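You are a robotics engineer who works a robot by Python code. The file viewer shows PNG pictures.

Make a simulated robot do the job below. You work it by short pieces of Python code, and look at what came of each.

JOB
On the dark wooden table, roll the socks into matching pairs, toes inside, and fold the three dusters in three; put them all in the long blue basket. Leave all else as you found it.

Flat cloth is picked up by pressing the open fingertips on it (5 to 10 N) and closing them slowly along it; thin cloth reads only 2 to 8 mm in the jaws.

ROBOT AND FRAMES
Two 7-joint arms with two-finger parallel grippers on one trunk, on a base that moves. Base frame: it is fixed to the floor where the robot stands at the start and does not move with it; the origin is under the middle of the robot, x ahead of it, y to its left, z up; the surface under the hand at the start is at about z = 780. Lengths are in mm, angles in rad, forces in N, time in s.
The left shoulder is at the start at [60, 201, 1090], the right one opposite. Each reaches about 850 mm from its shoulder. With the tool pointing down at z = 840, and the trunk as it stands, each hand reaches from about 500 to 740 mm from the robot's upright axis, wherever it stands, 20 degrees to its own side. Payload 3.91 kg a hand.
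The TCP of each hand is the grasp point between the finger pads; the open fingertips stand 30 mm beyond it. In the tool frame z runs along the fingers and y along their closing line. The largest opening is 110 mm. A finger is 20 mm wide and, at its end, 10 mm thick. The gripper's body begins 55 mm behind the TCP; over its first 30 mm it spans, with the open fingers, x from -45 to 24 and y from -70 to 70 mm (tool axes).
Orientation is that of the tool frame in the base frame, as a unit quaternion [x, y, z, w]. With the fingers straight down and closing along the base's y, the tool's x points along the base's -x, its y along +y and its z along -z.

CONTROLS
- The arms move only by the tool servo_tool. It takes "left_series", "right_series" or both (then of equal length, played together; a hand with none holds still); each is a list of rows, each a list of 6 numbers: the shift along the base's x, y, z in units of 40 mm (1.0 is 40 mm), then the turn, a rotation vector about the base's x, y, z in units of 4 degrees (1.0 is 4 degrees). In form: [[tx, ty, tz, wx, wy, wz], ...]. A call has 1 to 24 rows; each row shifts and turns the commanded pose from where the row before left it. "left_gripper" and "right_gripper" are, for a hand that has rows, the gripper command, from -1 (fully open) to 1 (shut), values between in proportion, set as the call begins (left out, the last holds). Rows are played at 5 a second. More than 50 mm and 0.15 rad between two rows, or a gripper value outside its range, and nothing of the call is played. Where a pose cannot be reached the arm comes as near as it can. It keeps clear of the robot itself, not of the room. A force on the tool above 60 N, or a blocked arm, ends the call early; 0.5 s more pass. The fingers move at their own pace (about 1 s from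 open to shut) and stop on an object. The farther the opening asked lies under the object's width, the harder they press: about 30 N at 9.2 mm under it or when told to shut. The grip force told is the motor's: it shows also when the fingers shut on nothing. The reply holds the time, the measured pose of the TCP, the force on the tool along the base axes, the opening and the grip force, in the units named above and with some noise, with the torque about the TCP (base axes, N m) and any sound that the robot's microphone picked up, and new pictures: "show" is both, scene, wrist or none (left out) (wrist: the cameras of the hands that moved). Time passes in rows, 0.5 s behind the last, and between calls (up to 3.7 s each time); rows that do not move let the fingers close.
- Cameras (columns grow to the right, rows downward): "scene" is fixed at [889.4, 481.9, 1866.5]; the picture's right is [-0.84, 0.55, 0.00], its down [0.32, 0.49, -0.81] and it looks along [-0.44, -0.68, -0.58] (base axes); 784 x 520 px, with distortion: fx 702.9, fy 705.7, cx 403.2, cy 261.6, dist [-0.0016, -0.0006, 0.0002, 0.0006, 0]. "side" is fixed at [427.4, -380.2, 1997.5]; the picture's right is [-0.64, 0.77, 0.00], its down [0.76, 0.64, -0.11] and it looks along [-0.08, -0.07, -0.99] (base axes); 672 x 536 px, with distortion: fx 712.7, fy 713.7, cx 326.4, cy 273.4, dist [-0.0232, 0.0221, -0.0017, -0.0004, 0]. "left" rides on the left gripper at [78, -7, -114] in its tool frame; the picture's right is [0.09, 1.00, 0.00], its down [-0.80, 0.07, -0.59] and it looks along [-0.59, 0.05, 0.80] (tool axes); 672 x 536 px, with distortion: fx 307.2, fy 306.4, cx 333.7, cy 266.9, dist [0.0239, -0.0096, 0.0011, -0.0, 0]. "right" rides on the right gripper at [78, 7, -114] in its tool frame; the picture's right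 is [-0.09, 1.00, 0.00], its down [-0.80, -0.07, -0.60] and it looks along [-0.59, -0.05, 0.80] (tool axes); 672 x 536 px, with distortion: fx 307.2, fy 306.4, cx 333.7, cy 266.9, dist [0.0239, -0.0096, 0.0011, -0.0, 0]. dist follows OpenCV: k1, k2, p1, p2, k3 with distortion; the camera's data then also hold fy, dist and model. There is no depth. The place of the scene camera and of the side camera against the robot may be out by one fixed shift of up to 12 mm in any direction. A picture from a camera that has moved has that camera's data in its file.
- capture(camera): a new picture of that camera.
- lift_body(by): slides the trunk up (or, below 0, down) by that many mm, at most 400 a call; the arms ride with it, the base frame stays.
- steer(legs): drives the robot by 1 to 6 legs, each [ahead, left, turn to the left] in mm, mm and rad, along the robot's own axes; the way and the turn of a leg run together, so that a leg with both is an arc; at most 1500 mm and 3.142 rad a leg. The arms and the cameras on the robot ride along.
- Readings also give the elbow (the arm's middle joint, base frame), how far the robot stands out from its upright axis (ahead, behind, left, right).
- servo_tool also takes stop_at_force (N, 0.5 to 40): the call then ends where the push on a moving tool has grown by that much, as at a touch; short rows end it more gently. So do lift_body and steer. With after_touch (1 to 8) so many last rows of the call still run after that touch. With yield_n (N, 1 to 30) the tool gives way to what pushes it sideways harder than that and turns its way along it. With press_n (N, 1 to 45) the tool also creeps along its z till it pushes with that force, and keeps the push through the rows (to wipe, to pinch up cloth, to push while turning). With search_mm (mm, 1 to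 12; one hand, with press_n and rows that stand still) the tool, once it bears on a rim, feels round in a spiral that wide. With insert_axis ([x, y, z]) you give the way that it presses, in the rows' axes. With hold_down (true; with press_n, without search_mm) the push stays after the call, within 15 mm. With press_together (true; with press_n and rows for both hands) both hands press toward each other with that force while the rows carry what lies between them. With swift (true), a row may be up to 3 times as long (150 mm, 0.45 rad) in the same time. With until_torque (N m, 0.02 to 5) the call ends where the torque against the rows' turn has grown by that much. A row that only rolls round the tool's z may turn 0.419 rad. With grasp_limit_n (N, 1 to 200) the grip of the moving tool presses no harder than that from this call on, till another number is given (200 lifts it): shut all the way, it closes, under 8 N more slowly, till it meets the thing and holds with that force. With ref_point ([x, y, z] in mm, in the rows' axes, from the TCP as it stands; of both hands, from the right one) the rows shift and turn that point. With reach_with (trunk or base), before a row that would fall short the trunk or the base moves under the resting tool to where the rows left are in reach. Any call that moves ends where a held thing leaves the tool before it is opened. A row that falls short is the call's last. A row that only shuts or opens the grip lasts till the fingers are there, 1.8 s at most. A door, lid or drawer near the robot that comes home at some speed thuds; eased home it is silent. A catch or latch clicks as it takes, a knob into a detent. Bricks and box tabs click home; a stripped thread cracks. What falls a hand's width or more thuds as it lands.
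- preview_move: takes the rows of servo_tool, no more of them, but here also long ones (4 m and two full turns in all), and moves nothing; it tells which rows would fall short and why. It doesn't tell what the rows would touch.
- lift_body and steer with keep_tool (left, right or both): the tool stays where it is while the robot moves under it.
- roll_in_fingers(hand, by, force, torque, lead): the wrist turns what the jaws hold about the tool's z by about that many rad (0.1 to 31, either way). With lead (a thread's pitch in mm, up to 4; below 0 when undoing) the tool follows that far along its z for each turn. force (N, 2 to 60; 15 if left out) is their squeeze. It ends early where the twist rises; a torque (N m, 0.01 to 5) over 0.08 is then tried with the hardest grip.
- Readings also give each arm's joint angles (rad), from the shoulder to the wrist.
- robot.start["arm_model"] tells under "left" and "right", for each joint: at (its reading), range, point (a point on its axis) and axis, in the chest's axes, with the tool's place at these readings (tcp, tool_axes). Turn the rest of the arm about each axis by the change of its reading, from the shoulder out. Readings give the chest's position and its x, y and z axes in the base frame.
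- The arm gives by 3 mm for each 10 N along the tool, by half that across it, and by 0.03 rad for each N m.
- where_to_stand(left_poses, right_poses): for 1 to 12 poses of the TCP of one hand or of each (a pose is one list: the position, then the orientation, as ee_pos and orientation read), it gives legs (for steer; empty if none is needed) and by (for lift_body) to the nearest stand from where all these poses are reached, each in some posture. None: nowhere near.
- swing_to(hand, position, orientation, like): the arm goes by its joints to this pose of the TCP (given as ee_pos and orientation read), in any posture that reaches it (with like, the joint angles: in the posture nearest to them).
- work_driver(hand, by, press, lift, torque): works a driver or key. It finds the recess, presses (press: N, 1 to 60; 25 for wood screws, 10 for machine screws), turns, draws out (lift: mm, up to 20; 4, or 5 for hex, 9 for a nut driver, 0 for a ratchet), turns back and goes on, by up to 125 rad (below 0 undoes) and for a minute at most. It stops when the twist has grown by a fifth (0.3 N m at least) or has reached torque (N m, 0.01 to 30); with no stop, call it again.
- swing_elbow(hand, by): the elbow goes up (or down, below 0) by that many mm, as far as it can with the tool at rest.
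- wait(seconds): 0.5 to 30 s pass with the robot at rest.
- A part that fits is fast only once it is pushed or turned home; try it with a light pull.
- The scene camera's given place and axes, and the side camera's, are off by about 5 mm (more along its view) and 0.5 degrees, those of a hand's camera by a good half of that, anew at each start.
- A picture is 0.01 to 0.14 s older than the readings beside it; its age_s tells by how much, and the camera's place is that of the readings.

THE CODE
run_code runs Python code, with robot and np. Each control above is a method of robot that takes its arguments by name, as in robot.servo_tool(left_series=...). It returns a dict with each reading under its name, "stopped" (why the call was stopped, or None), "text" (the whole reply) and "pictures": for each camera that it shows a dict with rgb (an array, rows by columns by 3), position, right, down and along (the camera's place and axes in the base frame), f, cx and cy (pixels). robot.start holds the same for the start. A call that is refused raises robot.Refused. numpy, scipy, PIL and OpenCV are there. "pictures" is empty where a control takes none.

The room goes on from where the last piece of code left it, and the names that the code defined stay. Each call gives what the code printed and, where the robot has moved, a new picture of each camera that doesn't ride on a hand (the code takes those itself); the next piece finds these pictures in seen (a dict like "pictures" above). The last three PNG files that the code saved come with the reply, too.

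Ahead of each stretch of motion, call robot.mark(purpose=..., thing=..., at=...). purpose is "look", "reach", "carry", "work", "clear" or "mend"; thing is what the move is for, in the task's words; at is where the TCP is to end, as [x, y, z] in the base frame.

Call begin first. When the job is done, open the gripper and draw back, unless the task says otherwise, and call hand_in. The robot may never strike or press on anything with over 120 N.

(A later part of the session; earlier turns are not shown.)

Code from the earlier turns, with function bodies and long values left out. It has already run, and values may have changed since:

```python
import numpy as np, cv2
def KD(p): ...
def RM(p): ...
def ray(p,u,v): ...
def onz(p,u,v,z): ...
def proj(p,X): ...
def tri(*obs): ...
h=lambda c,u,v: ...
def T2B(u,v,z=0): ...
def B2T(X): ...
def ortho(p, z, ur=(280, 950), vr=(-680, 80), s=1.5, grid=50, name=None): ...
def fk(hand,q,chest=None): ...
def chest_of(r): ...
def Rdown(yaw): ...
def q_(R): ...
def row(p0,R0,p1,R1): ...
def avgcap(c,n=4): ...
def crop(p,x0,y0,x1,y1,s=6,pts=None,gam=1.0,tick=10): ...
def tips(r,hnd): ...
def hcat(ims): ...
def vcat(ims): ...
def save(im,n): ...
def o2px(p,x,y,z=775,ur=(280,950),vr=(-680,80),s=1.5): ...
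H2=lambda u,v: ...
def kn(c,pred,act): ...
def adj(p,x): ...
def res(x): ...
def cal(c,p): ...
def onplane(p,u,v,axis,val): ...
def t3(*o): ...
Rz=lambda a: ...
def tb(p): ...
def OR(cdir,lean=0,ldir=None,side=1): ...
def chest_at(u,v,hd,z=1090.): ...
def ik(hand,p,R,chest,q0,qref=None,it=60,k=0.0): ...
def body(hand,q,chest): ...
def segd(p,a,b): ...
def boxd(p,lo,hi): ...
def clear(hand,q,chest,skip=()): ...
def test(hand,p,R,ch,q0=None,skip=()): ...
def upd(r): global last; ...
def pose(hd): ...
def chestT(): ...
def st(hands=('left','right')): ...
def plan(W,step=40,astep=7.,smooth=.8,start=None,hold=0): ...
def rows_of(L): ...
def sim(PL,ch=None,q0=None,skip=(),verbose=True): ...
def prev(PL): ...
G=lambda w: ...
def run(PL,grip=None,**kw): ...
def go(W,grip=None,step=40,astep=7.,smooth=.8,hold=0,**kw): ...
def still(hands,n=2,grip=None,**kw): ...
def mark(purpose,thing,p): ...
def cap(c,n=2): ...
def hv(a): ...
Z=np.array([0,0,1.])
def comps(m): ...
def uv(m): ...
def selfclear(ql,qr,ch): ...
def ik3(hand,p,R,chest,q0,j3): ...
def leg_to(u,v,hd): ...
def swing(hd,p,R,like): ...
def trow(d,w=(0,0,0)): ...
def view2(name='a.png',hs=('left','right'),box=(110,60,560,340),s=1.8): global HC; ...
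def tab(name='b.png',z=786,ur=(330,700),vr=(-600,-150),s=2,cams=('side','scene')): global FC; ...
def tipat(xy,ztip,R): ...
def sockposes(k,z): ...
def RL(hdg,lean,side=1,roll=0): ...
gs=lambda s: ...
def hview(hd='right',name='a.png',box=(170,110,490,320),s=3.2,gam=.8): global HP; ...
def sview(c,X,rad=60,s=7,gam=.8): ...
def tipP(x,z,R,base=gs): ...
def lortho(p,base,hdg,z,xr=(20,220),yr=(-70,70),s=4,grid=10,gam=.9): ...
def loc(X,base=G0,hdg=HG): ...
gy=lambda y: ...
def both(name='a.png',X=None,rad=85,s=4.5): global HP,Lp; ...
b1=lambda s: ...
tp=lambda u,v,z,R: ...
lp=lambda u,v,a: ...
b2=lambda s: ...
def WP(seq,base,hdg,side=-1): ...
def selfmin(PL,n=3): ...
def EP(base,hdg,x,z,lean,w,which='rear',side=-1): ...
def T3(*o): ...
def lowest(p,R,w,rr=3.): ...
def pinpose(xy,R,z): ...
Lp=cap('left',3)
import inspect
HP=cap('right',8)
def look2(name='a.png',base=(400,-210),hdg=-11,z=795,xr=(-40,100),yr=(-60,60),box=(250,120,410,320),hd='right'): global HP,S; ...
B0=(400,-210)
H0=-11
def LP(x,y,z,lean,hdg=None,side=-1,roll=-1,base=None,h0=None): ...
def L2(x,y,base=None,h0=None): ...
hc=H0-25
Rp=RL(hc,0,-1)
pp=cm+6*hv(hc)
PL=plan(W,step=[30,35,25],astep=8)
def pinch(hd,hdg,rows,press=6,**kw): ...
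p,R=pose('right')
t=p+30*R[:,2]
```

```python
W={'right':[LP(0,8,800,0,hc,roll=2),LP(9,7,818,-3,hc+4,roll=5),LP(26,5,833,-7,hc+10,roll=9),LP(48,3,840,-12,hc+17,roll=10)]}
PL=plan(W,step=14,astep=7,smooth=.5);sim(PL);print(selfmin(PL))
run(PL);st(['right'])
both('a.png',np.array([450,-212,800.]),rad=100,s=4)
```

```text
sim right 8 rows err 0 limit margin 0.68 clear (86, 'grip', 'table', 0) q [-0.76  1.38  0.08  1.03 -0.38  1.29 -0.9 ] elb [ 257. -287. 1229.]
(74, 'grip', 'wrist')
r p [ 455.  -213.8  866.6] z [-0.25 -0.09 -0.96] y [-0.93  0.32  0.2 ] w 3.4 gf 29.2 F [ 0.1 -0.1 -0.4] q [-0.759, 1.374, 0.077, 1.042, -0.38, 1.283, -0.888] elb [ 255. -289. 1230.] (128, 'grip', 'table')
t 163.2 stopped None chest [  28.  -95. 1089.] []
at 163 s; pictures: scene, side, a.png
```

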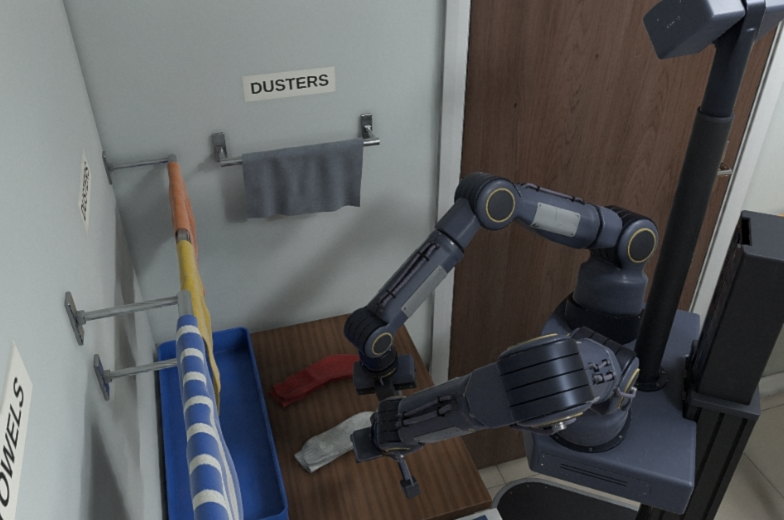

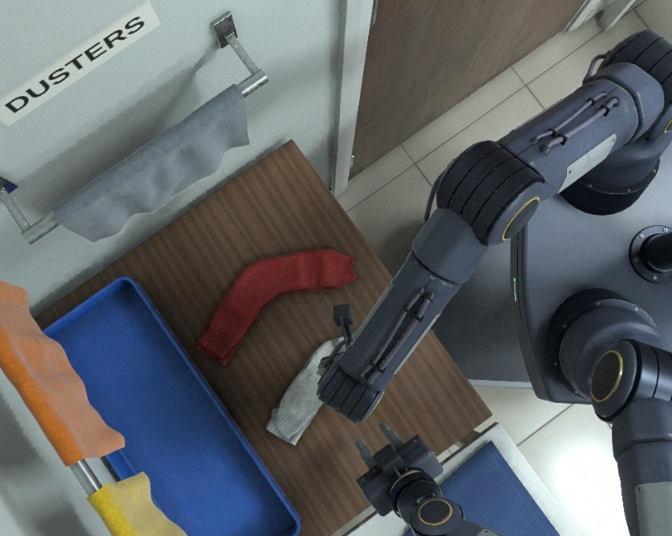

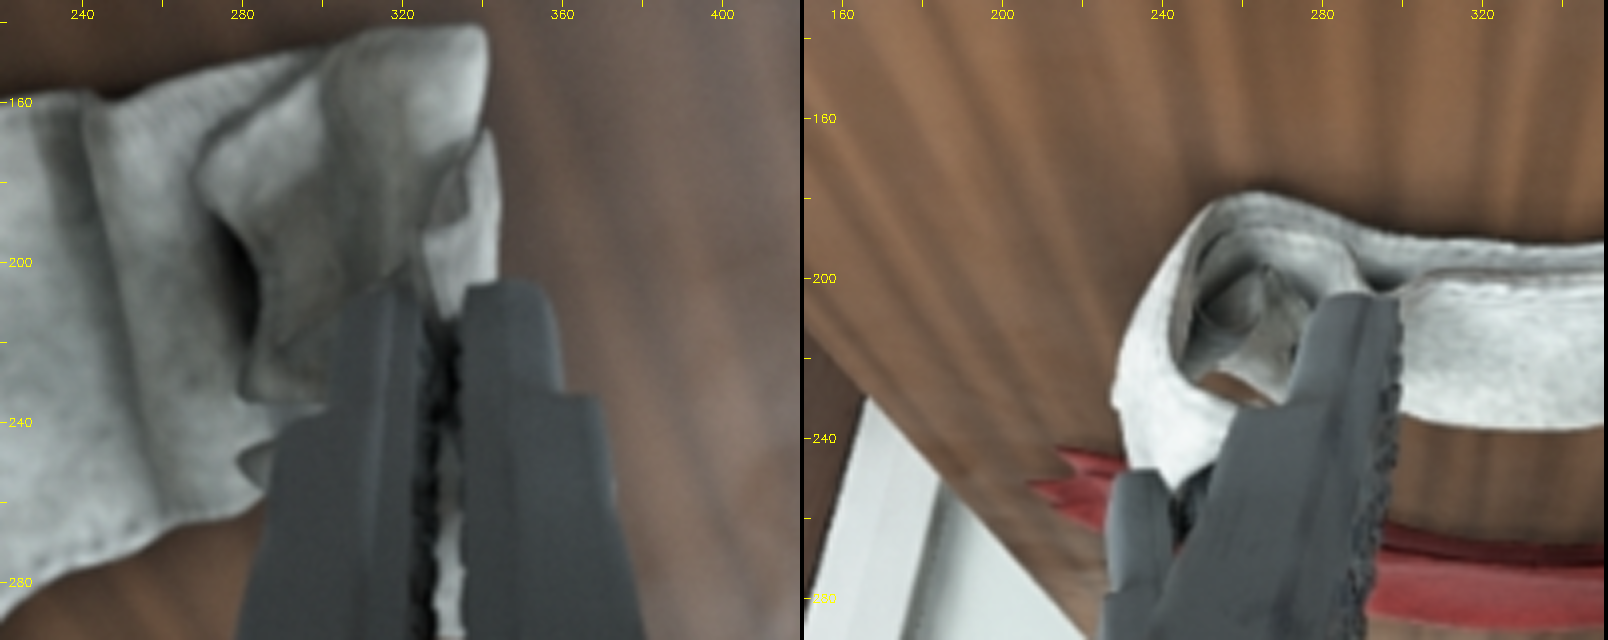

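```python
def loc(X): 
    d=np.array(X)-L2(0,0);return np.round([d@hv(H0),d@hv(H0+90),X[2]],1)
save(hcat([lortho(HP,B0,H0,793,(0,130),(-60,60),6),crop(Lp,215,165,335,275,6.5,gam=.7,tick=10)]),'a.png')
for nm,u,v in [('bottom left edge',263,178),('rear',250,184),('inner left corner',247,207),('ridge',284,196),('ridge2',305,200)]:
    for y in (25,35):
        pos=B2T(np.array(Lp['position']));X=B2T(onplane(Lp,u,v,2,790)) if False else None
        o=np.array(Lp['position']);X0=onplane(Lp,u,v,2,790)
        print(nm,loc(X0),end=' | ')
        break
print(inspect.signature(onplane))
```

```text
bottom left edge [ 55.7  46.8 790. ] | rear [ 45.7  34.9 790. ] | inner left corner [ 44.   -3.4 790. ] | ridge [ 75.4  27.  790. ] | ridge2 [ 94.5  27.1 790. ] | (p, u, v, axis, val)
at 163 s; pictures: a.png
```

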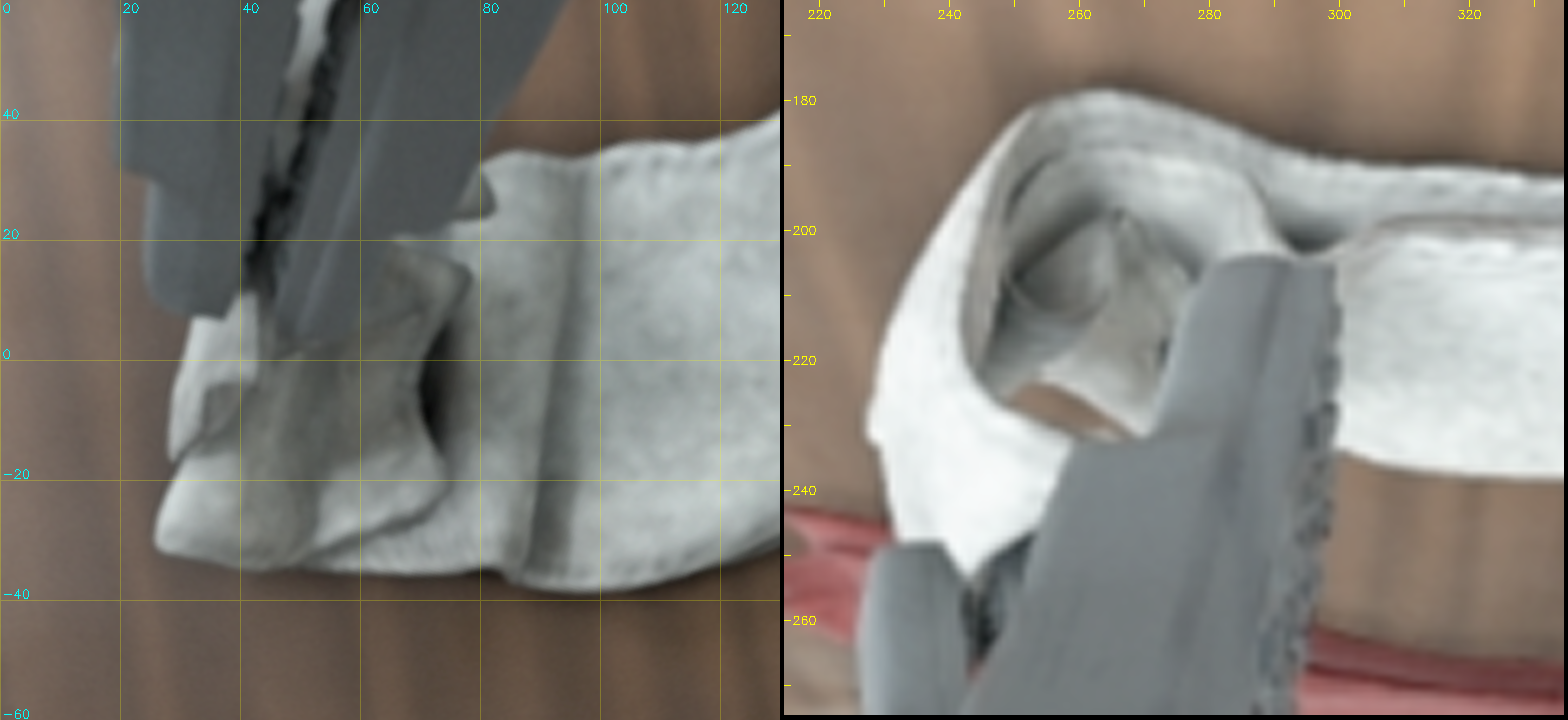

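```python
W={'right':[LP(47,-1,822,-14,H0+5,roll=5),LP(42,-5,806,-16,H0+14,roll=0)]}
mark('work','grey socks: lay the outer toe on the inner one',W['right'][-1][0])
PL=plan(W,step=10,astep=6,smooth=.5);sim(PL);print(selfmin(PL))
run(PL);st(['right'])
def look3(name='a.png',X=(450,-212,800.),xr=(0,130),yr=(-60,60),z=793,rad=60):
    global HP,Lp
    HP=cap('right',4);Lp=cap('left',4);u,v=proj(Lp,tb(np.array(X)))[0]
    save(hcat([lortho(HP,B0,H0,z,xr,yr,6),crop(Lp,int(u-rad),int(v-rad*.9),int(u+rad),int(v+rad*.9),400/rad,gam=.7,tick=10)]),name)
look3(X=(435,-212,800.))
```

```text
sim right 5 rows err 0 limit margin 0.64 clear (93, 'grip', 'table', 5) q [-0.65  1.42  0.17  1.05 -0.43  1.24 -1.27] elb [ 266. -319. 1206.]
(75, 'grip', 'wrist')
r p [ 449.  -222.6  834.3] z [-0.28 -0.02 -0.96] y [-0.96 -0.05  0.28] w 3.2 gf 30.4 F [ 0.4  0.2 -0.1] q [-0.653, 1.422, 0.169, 1.047, -0.435, 1.25, -1.269] elb [ 263. -319. 1206.] (93, 'grip', 'table')
t 164.7 stopped None chest [  28.  -95. 1089.] []
at 165 s; pictures: scene, side, a.png
```

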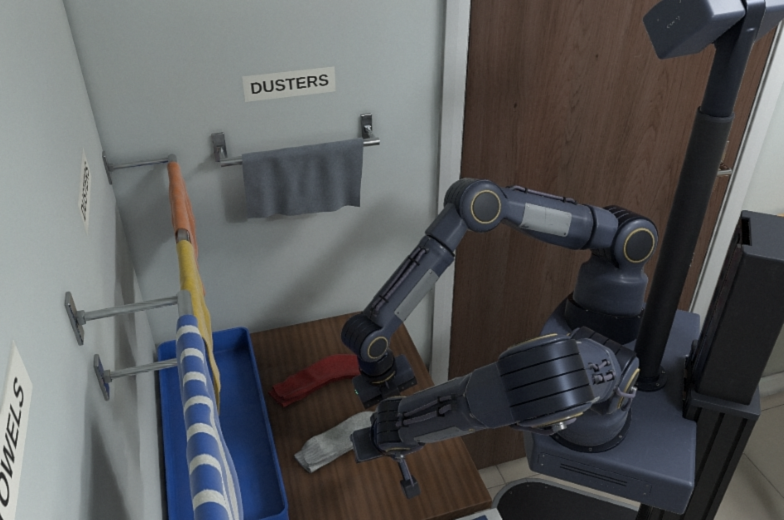

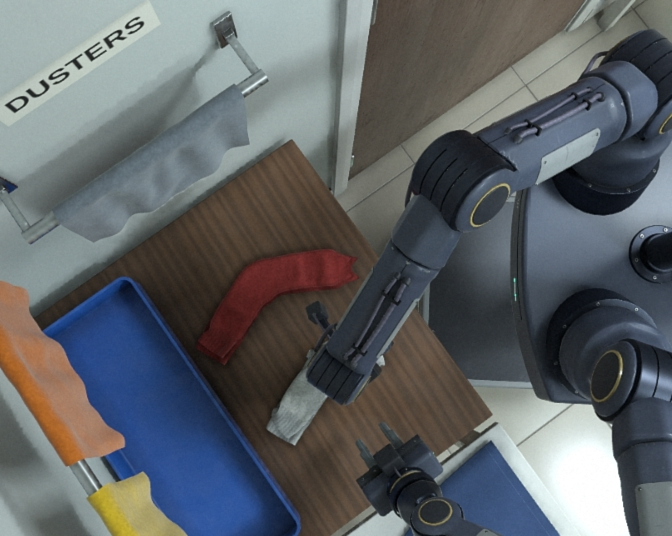

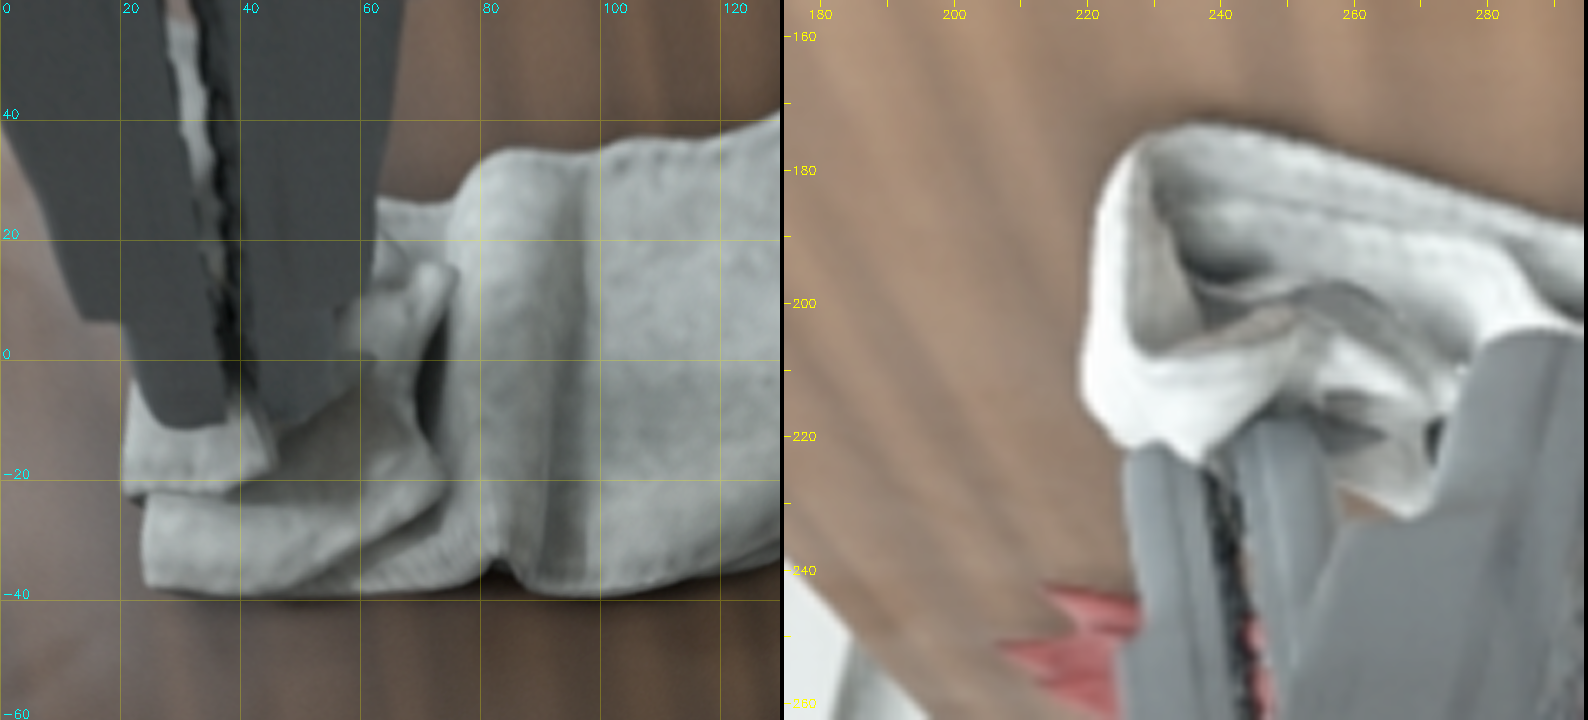

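```python
mark('clear','grey socks: let go of the toe fold',LP(36,-3,822,0,H0+3)[0])
PL={'right':[pose('right'),LP(45,-4.5,804,-13,H0+14,roll=0),LP(50,-3.5,803,-9,H0+14,roll=0),LP(55,-2.5,804,-6,H0+14,roll=0),LP(56,-2,813,-5,H0+12,roll=0),LP(46,-2,824,-2,H0+6,roll=0),LP(34,-2,824,0,H0+2,roll=0)]}
run(PL,{'right':32});st(['right'])
look3(X=(435,-212,800.))
```

```text
r p [ 432.4 -218.3  854.4] z [-0.  0. -1.] y [-0.99  0.15  0.  ] w 32.3 gf 0.1 F [ 0.2  0.1 -0.2] q [-0.709, 1.196, 0.091, 1.443, -0.473, 0.806, -0.953] elb [ 228. -321. 1275.] (128, 'grip', 'table')
t 166.3 stopped None chest [  28.  -95. 1089.] []
at 166 s; pictures: scene, side, a.png
```

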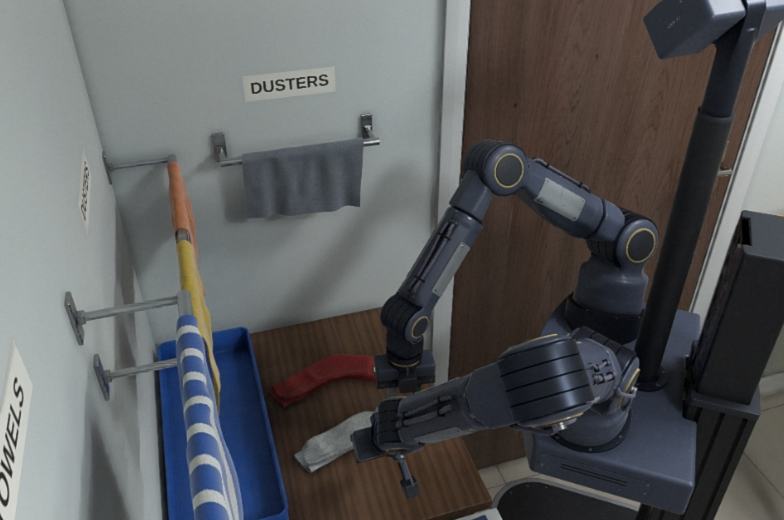

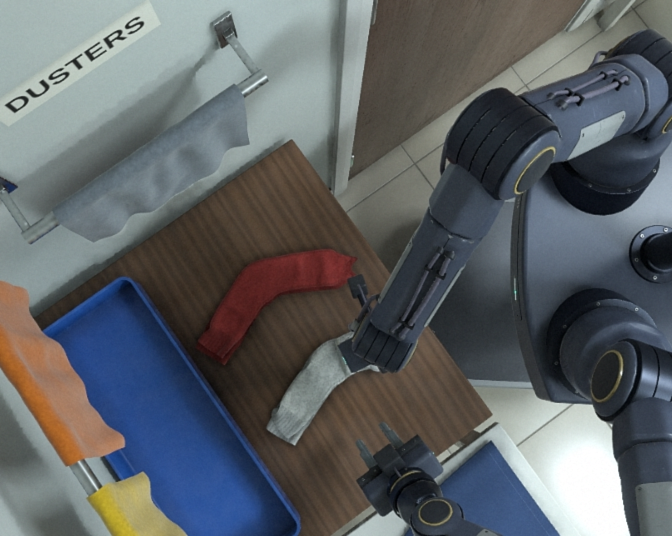

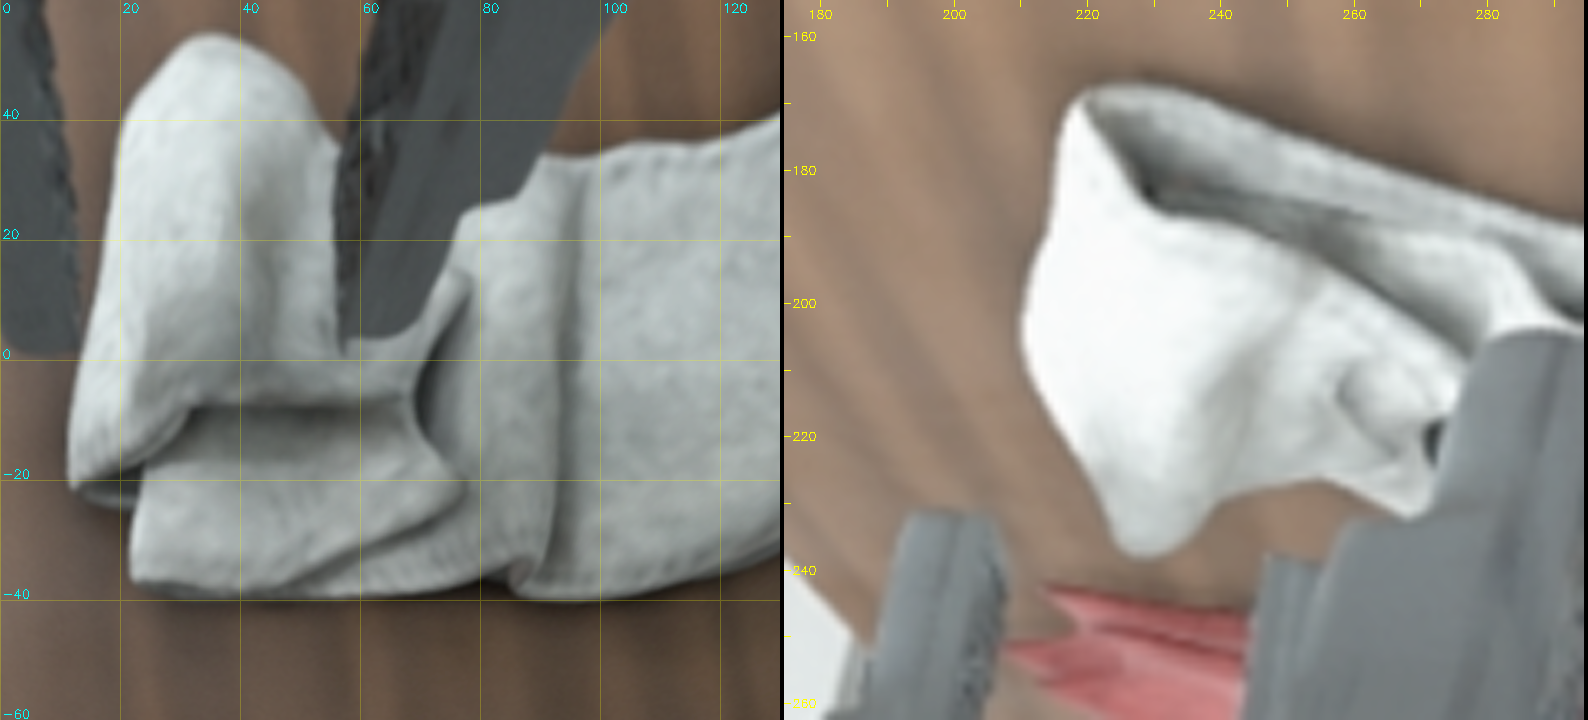

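```python
hc=H0-5
pa=LP(25,2,815,5,hc,roll=0);pb=LP(25,2,790,7,hc,roll=0)
mark('reach','grey socks: crease of the first fold',pb[0])
go({'right':[pa,pb]},{'right':35},step=[10,14],smooth=.4)
still(['right'],4,press_n=6);st(['right'])
look3(X=(435,-212,800.))
```

```text
r p [ 421.9 -212.1  814.5] z [ 0.12 -0.04 -0.99] y [-0.95  0.27 -0.12] w 35.2 gf 0.1 F [-0.6  1.   3.5] q [-0.819, 1.239, -0.042, 1.566, -0.518, 0.531, -0.703] elb [ 231. -283. 1273.] (82, 'grip', 'table')
t 168.9 stopped None chest [  28.  -95. 1089.] []
at 169 s; pictures: scene, side, a.png
```

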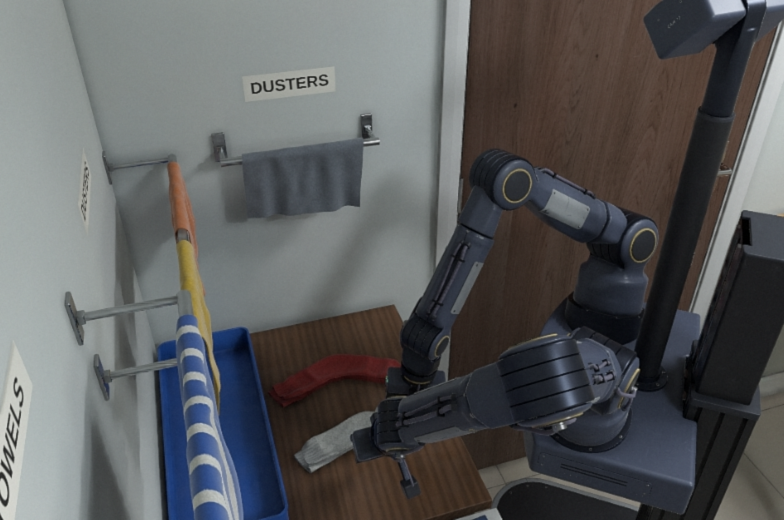

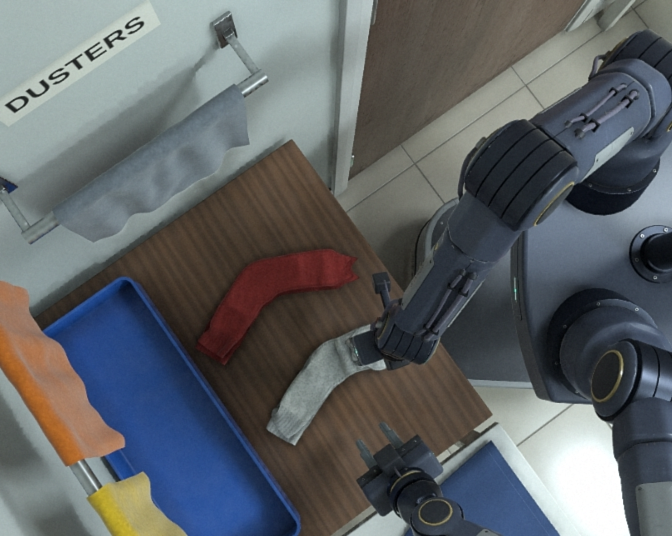

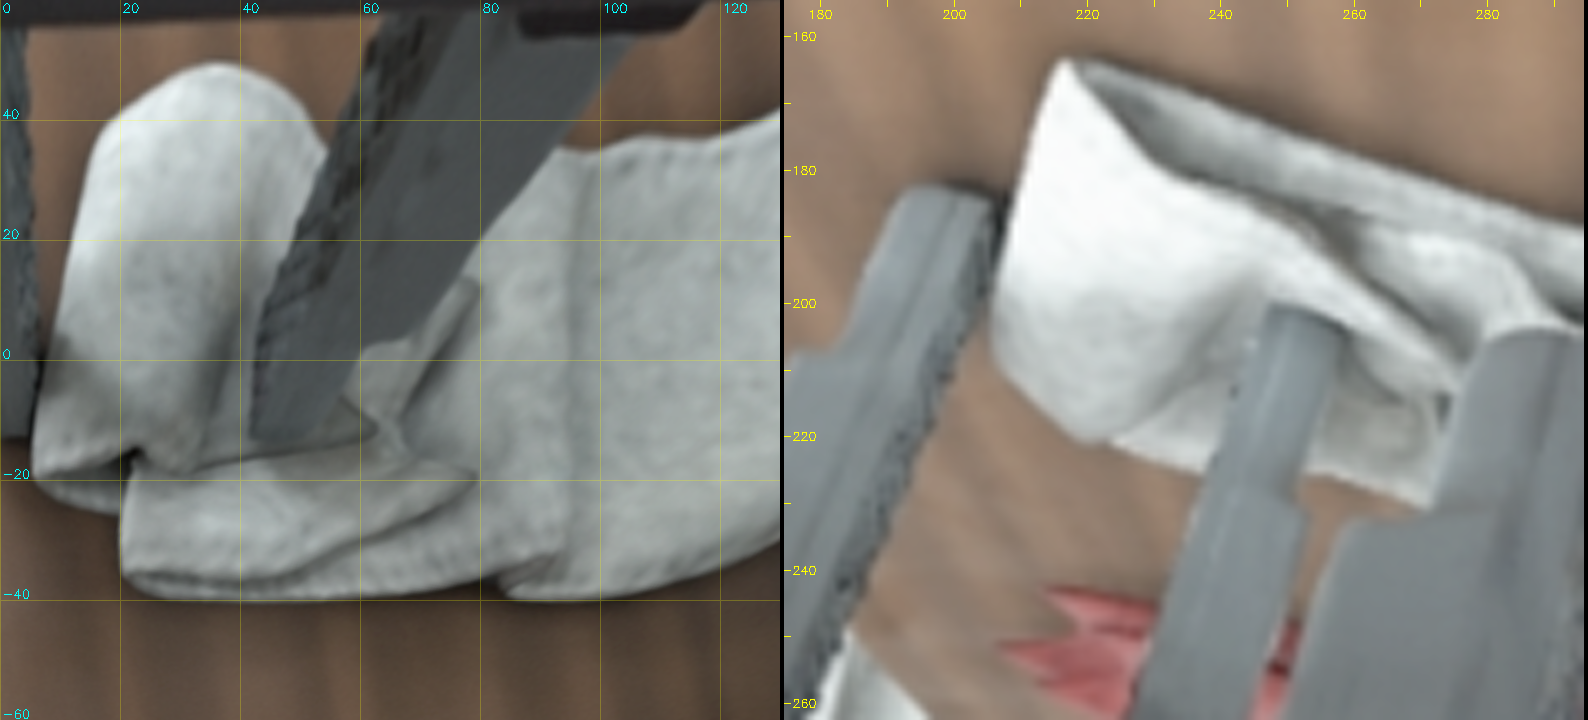

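```python
mark('work','grey socks: roll one turn on',LP(104,2,800,-16)[0])
pinch('right',hc,[4,6,4,0,0]);st(['right'])
look3('b.png',X=(440,-212,800.))
p,R=pose('right');print(loc(p+30*R[:,2]))
W={'right':[LP(42,0,800,2,hc,roll=0),LP(52,0,814,-6,hc+3,roll=0),LP(68,0,822,-15,hc+7,roll=0)]}
go(W,step=12,astep=7,smooth=.5);st(['right'])
look3(X=(465,-222,800.),xr=(20,150))
```

```text
r p [ 437.  -215.7  815.3] z [ 0.12 -0.04 -0.99] y [-0.95  0.27 -0.12] w 6.5 gf 16.9 F [2.2 0.2 6.7] q [-0.798, 1.258, -0.03, 1.503, -0.515, 0.576, -0.731] elb [ 236. -288. 1265.] (83, 'grip', 'table')
t 170.5 stopped None chest [  28.  -95. 1089.] []
[ 41.1   0.9 785.5]
r p [ 472.3 -224.7  848.5] z [-0.26  0.05 -0.97] y [-0.95  0.15  0.26] w 6.1 gf 16.0 F [ 0.2 -0.1 -0.1] q [-0.637, 1.435, 0.173, 0.944, -0.379, 1.292, -1.133] elb [ 265. -323. 1200.] (108, 'grip', 'table')
t 172.1 stopped None chest [  28.  -95. 1089.] []
at 172 s; pictures: scene, side, b.png, a.png
```

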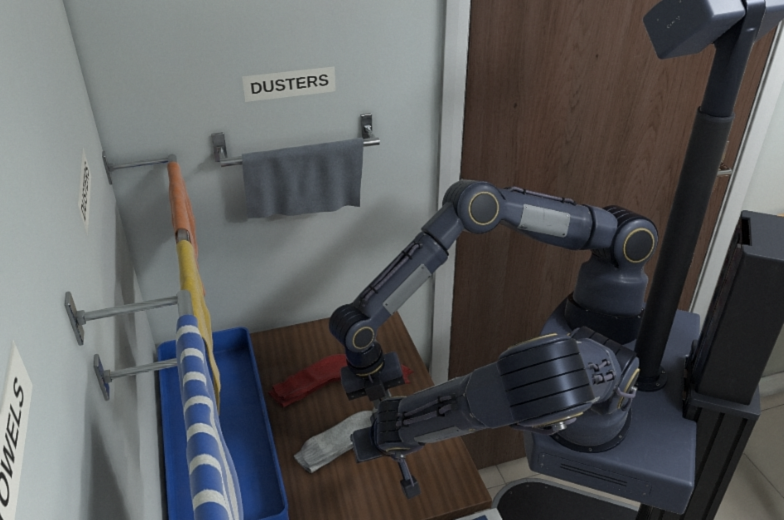

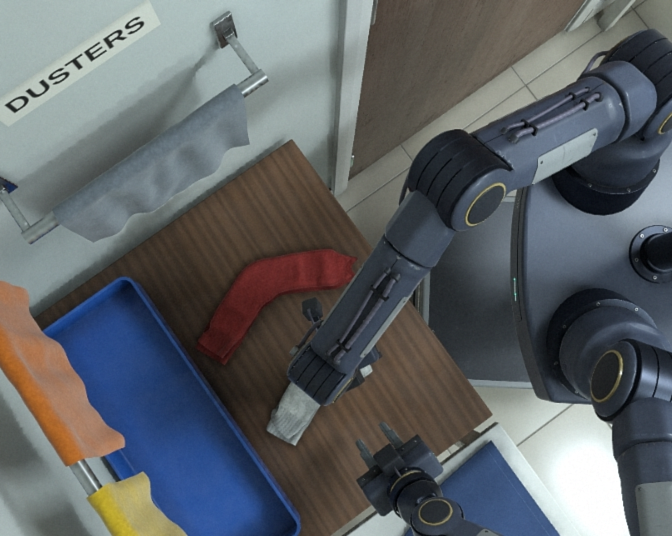

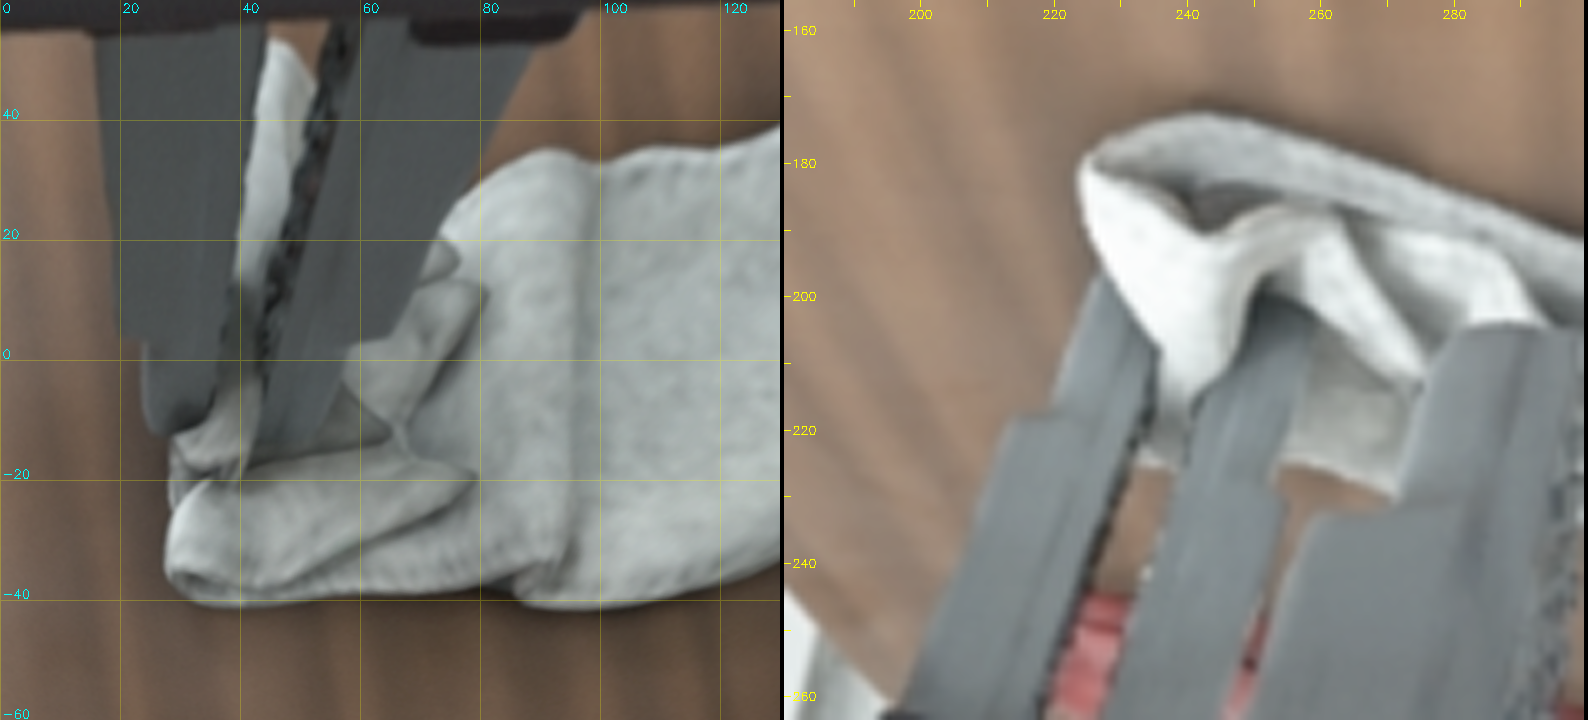

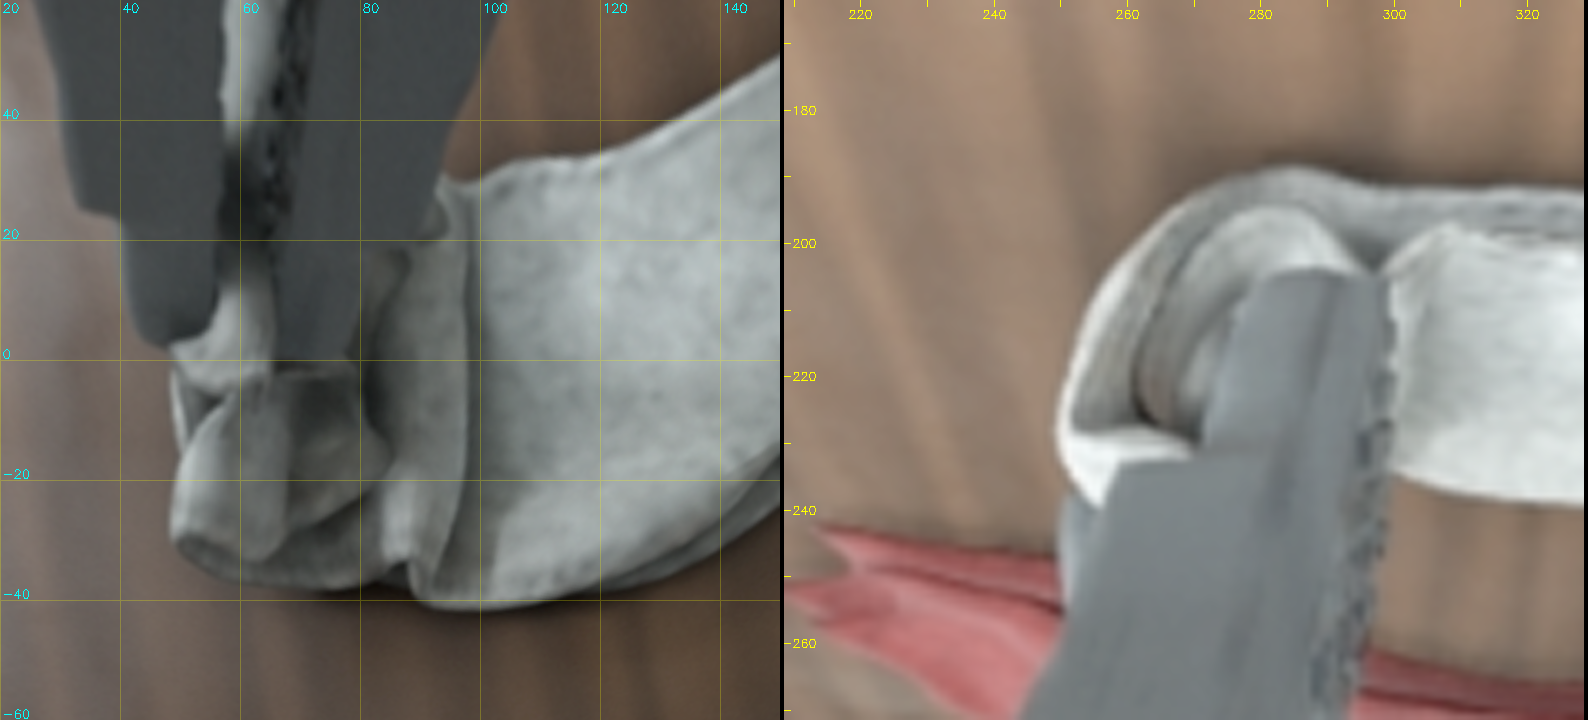

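```python
W={'right':[LP(84,0,820,-20,hc+10,roll=0),LP(100,2,815,-21,hc+13,roll=0),LP(112,4,807,-20,hc+16,roll=0)]}
PL=plan(W,step=12,astep=7,smooth=.5);sim(PL);print(selfmin(PL))
if prev(PL):
    run(PL);st(['right'])
    look3(X=(500,-225,800.),xr=(40,170))
```

```text
sim right 6 rows err 0 limit margin 0.16 clear (88, 'grip', 'table', 6) q [-0.69  1.81  0.18  0.19 -0.4   1.73 -1.43] elb [ 287. -270. 1085.]
(99, 'grip', 'grip')
preview: every row is in reach
r p [ 522.7 -226.8  835.1] z [-0.35 -0.01 -0.94] y [-0.94  0.01  0.35] w 6.0 gf 15.8 F [-0.   0.1  0.3] q [-0.703, 1.857, 0.171, 0.094, -0.401, 1.782, -1.442] elb [ 284. -263. 1072.] (88, 'grip', 'table')
t 174.0 stopped None chest [  28.  -95. 1089.] []
at 174 s; pictures: scene, side, a.png
```

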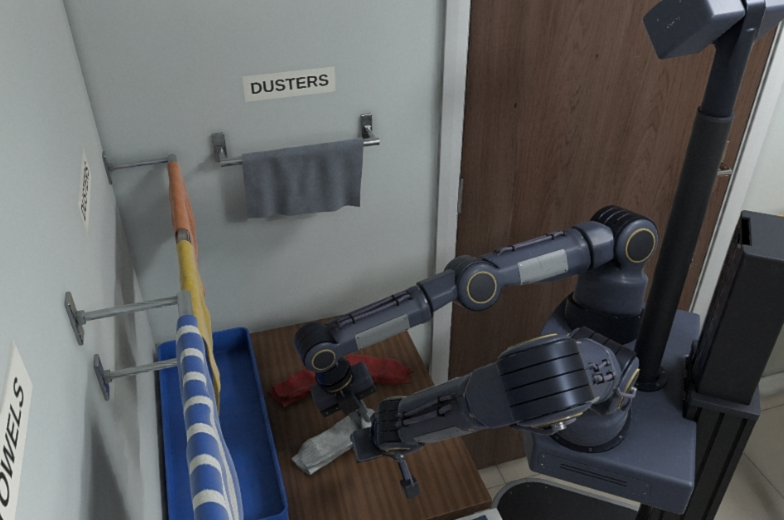

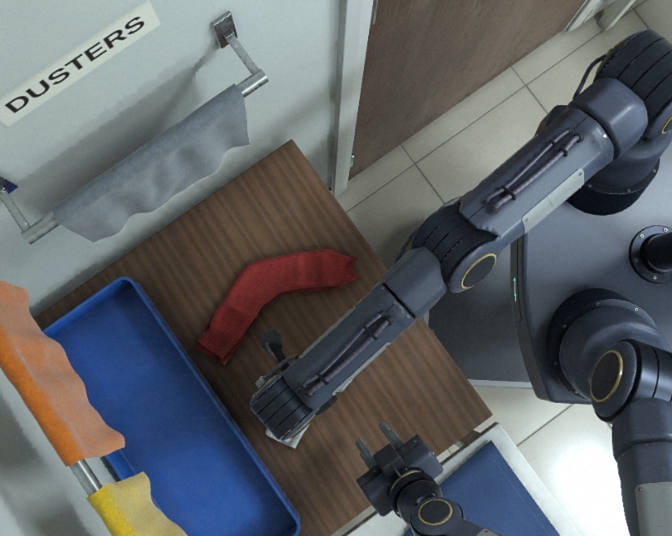

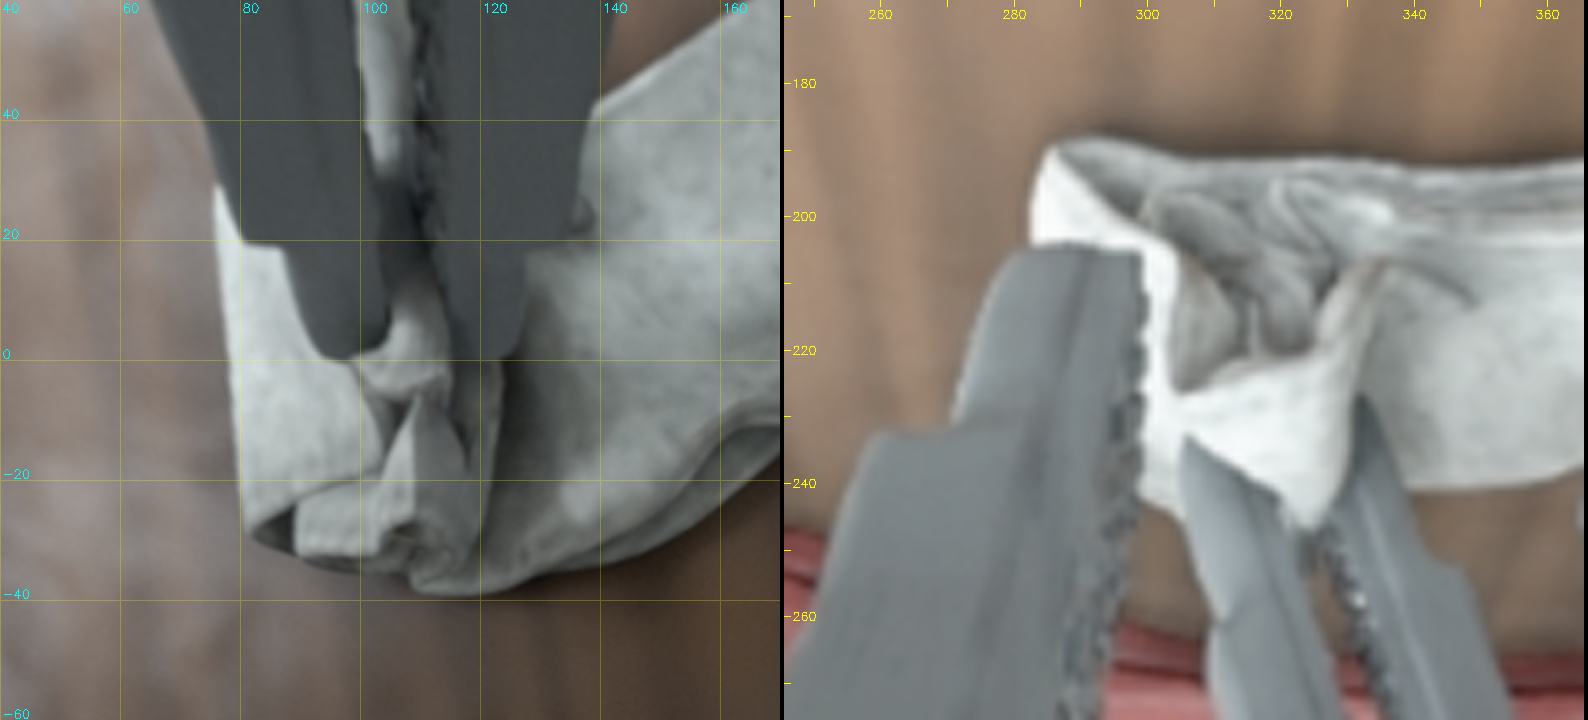

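```python
def TP(u,v,z,lean,hdg,side=-1,roll=0): return tp(u,v,z,RL(hdg,lean,side,roll))
W={'right':[TP(480,-229,822,-20,1),TP(430,-236,826,-28,3),TP(388,-242,826,-34,5)]}
mark('mend','grey socks: pull the ruck out of the tail',W['right'][-1][0])
PL=plan(W,step=22,astep=7,smooth=.6);sim(PL);print(selfmin(PL))
if prev(PL):
    run(PL);st(['right'])
    B0=(400,-238);H0=6
    look3(X=(420,-235,800.),xr=(-30,100),rad=70)
    tab('b.png',786,(330,720),(-450,-100),1.8)
```

```text
sim right 7 rows err 0 limit margin 0.02 clear (86, 'grip', 'table', 7) q [-0.63  1.47  0.17  0.96 -0.39  1.58 -1.35] elb [ 272. -321. 1188.]
(92, 'grip', 'wristj')
preview: every row is in reach
r p [ 403.6 -240.3  851.3] z [-0.55 -0.05 -0.83] y [-0.83 -0.08  0.55] w 5.3 gf 29.5 F [ 0.5  0.2 -0.3] q [-0.628, 1.463, 0.173, 0.979, -0.386, 1.571, -1.347] elb [ 268. -323. 1191.] (87, 'grip', 'table')
t 175.9 stopped None chest [  28.  -95. 1089.] []
at 176 s; pictures: scene, side, a.png, b.png
```

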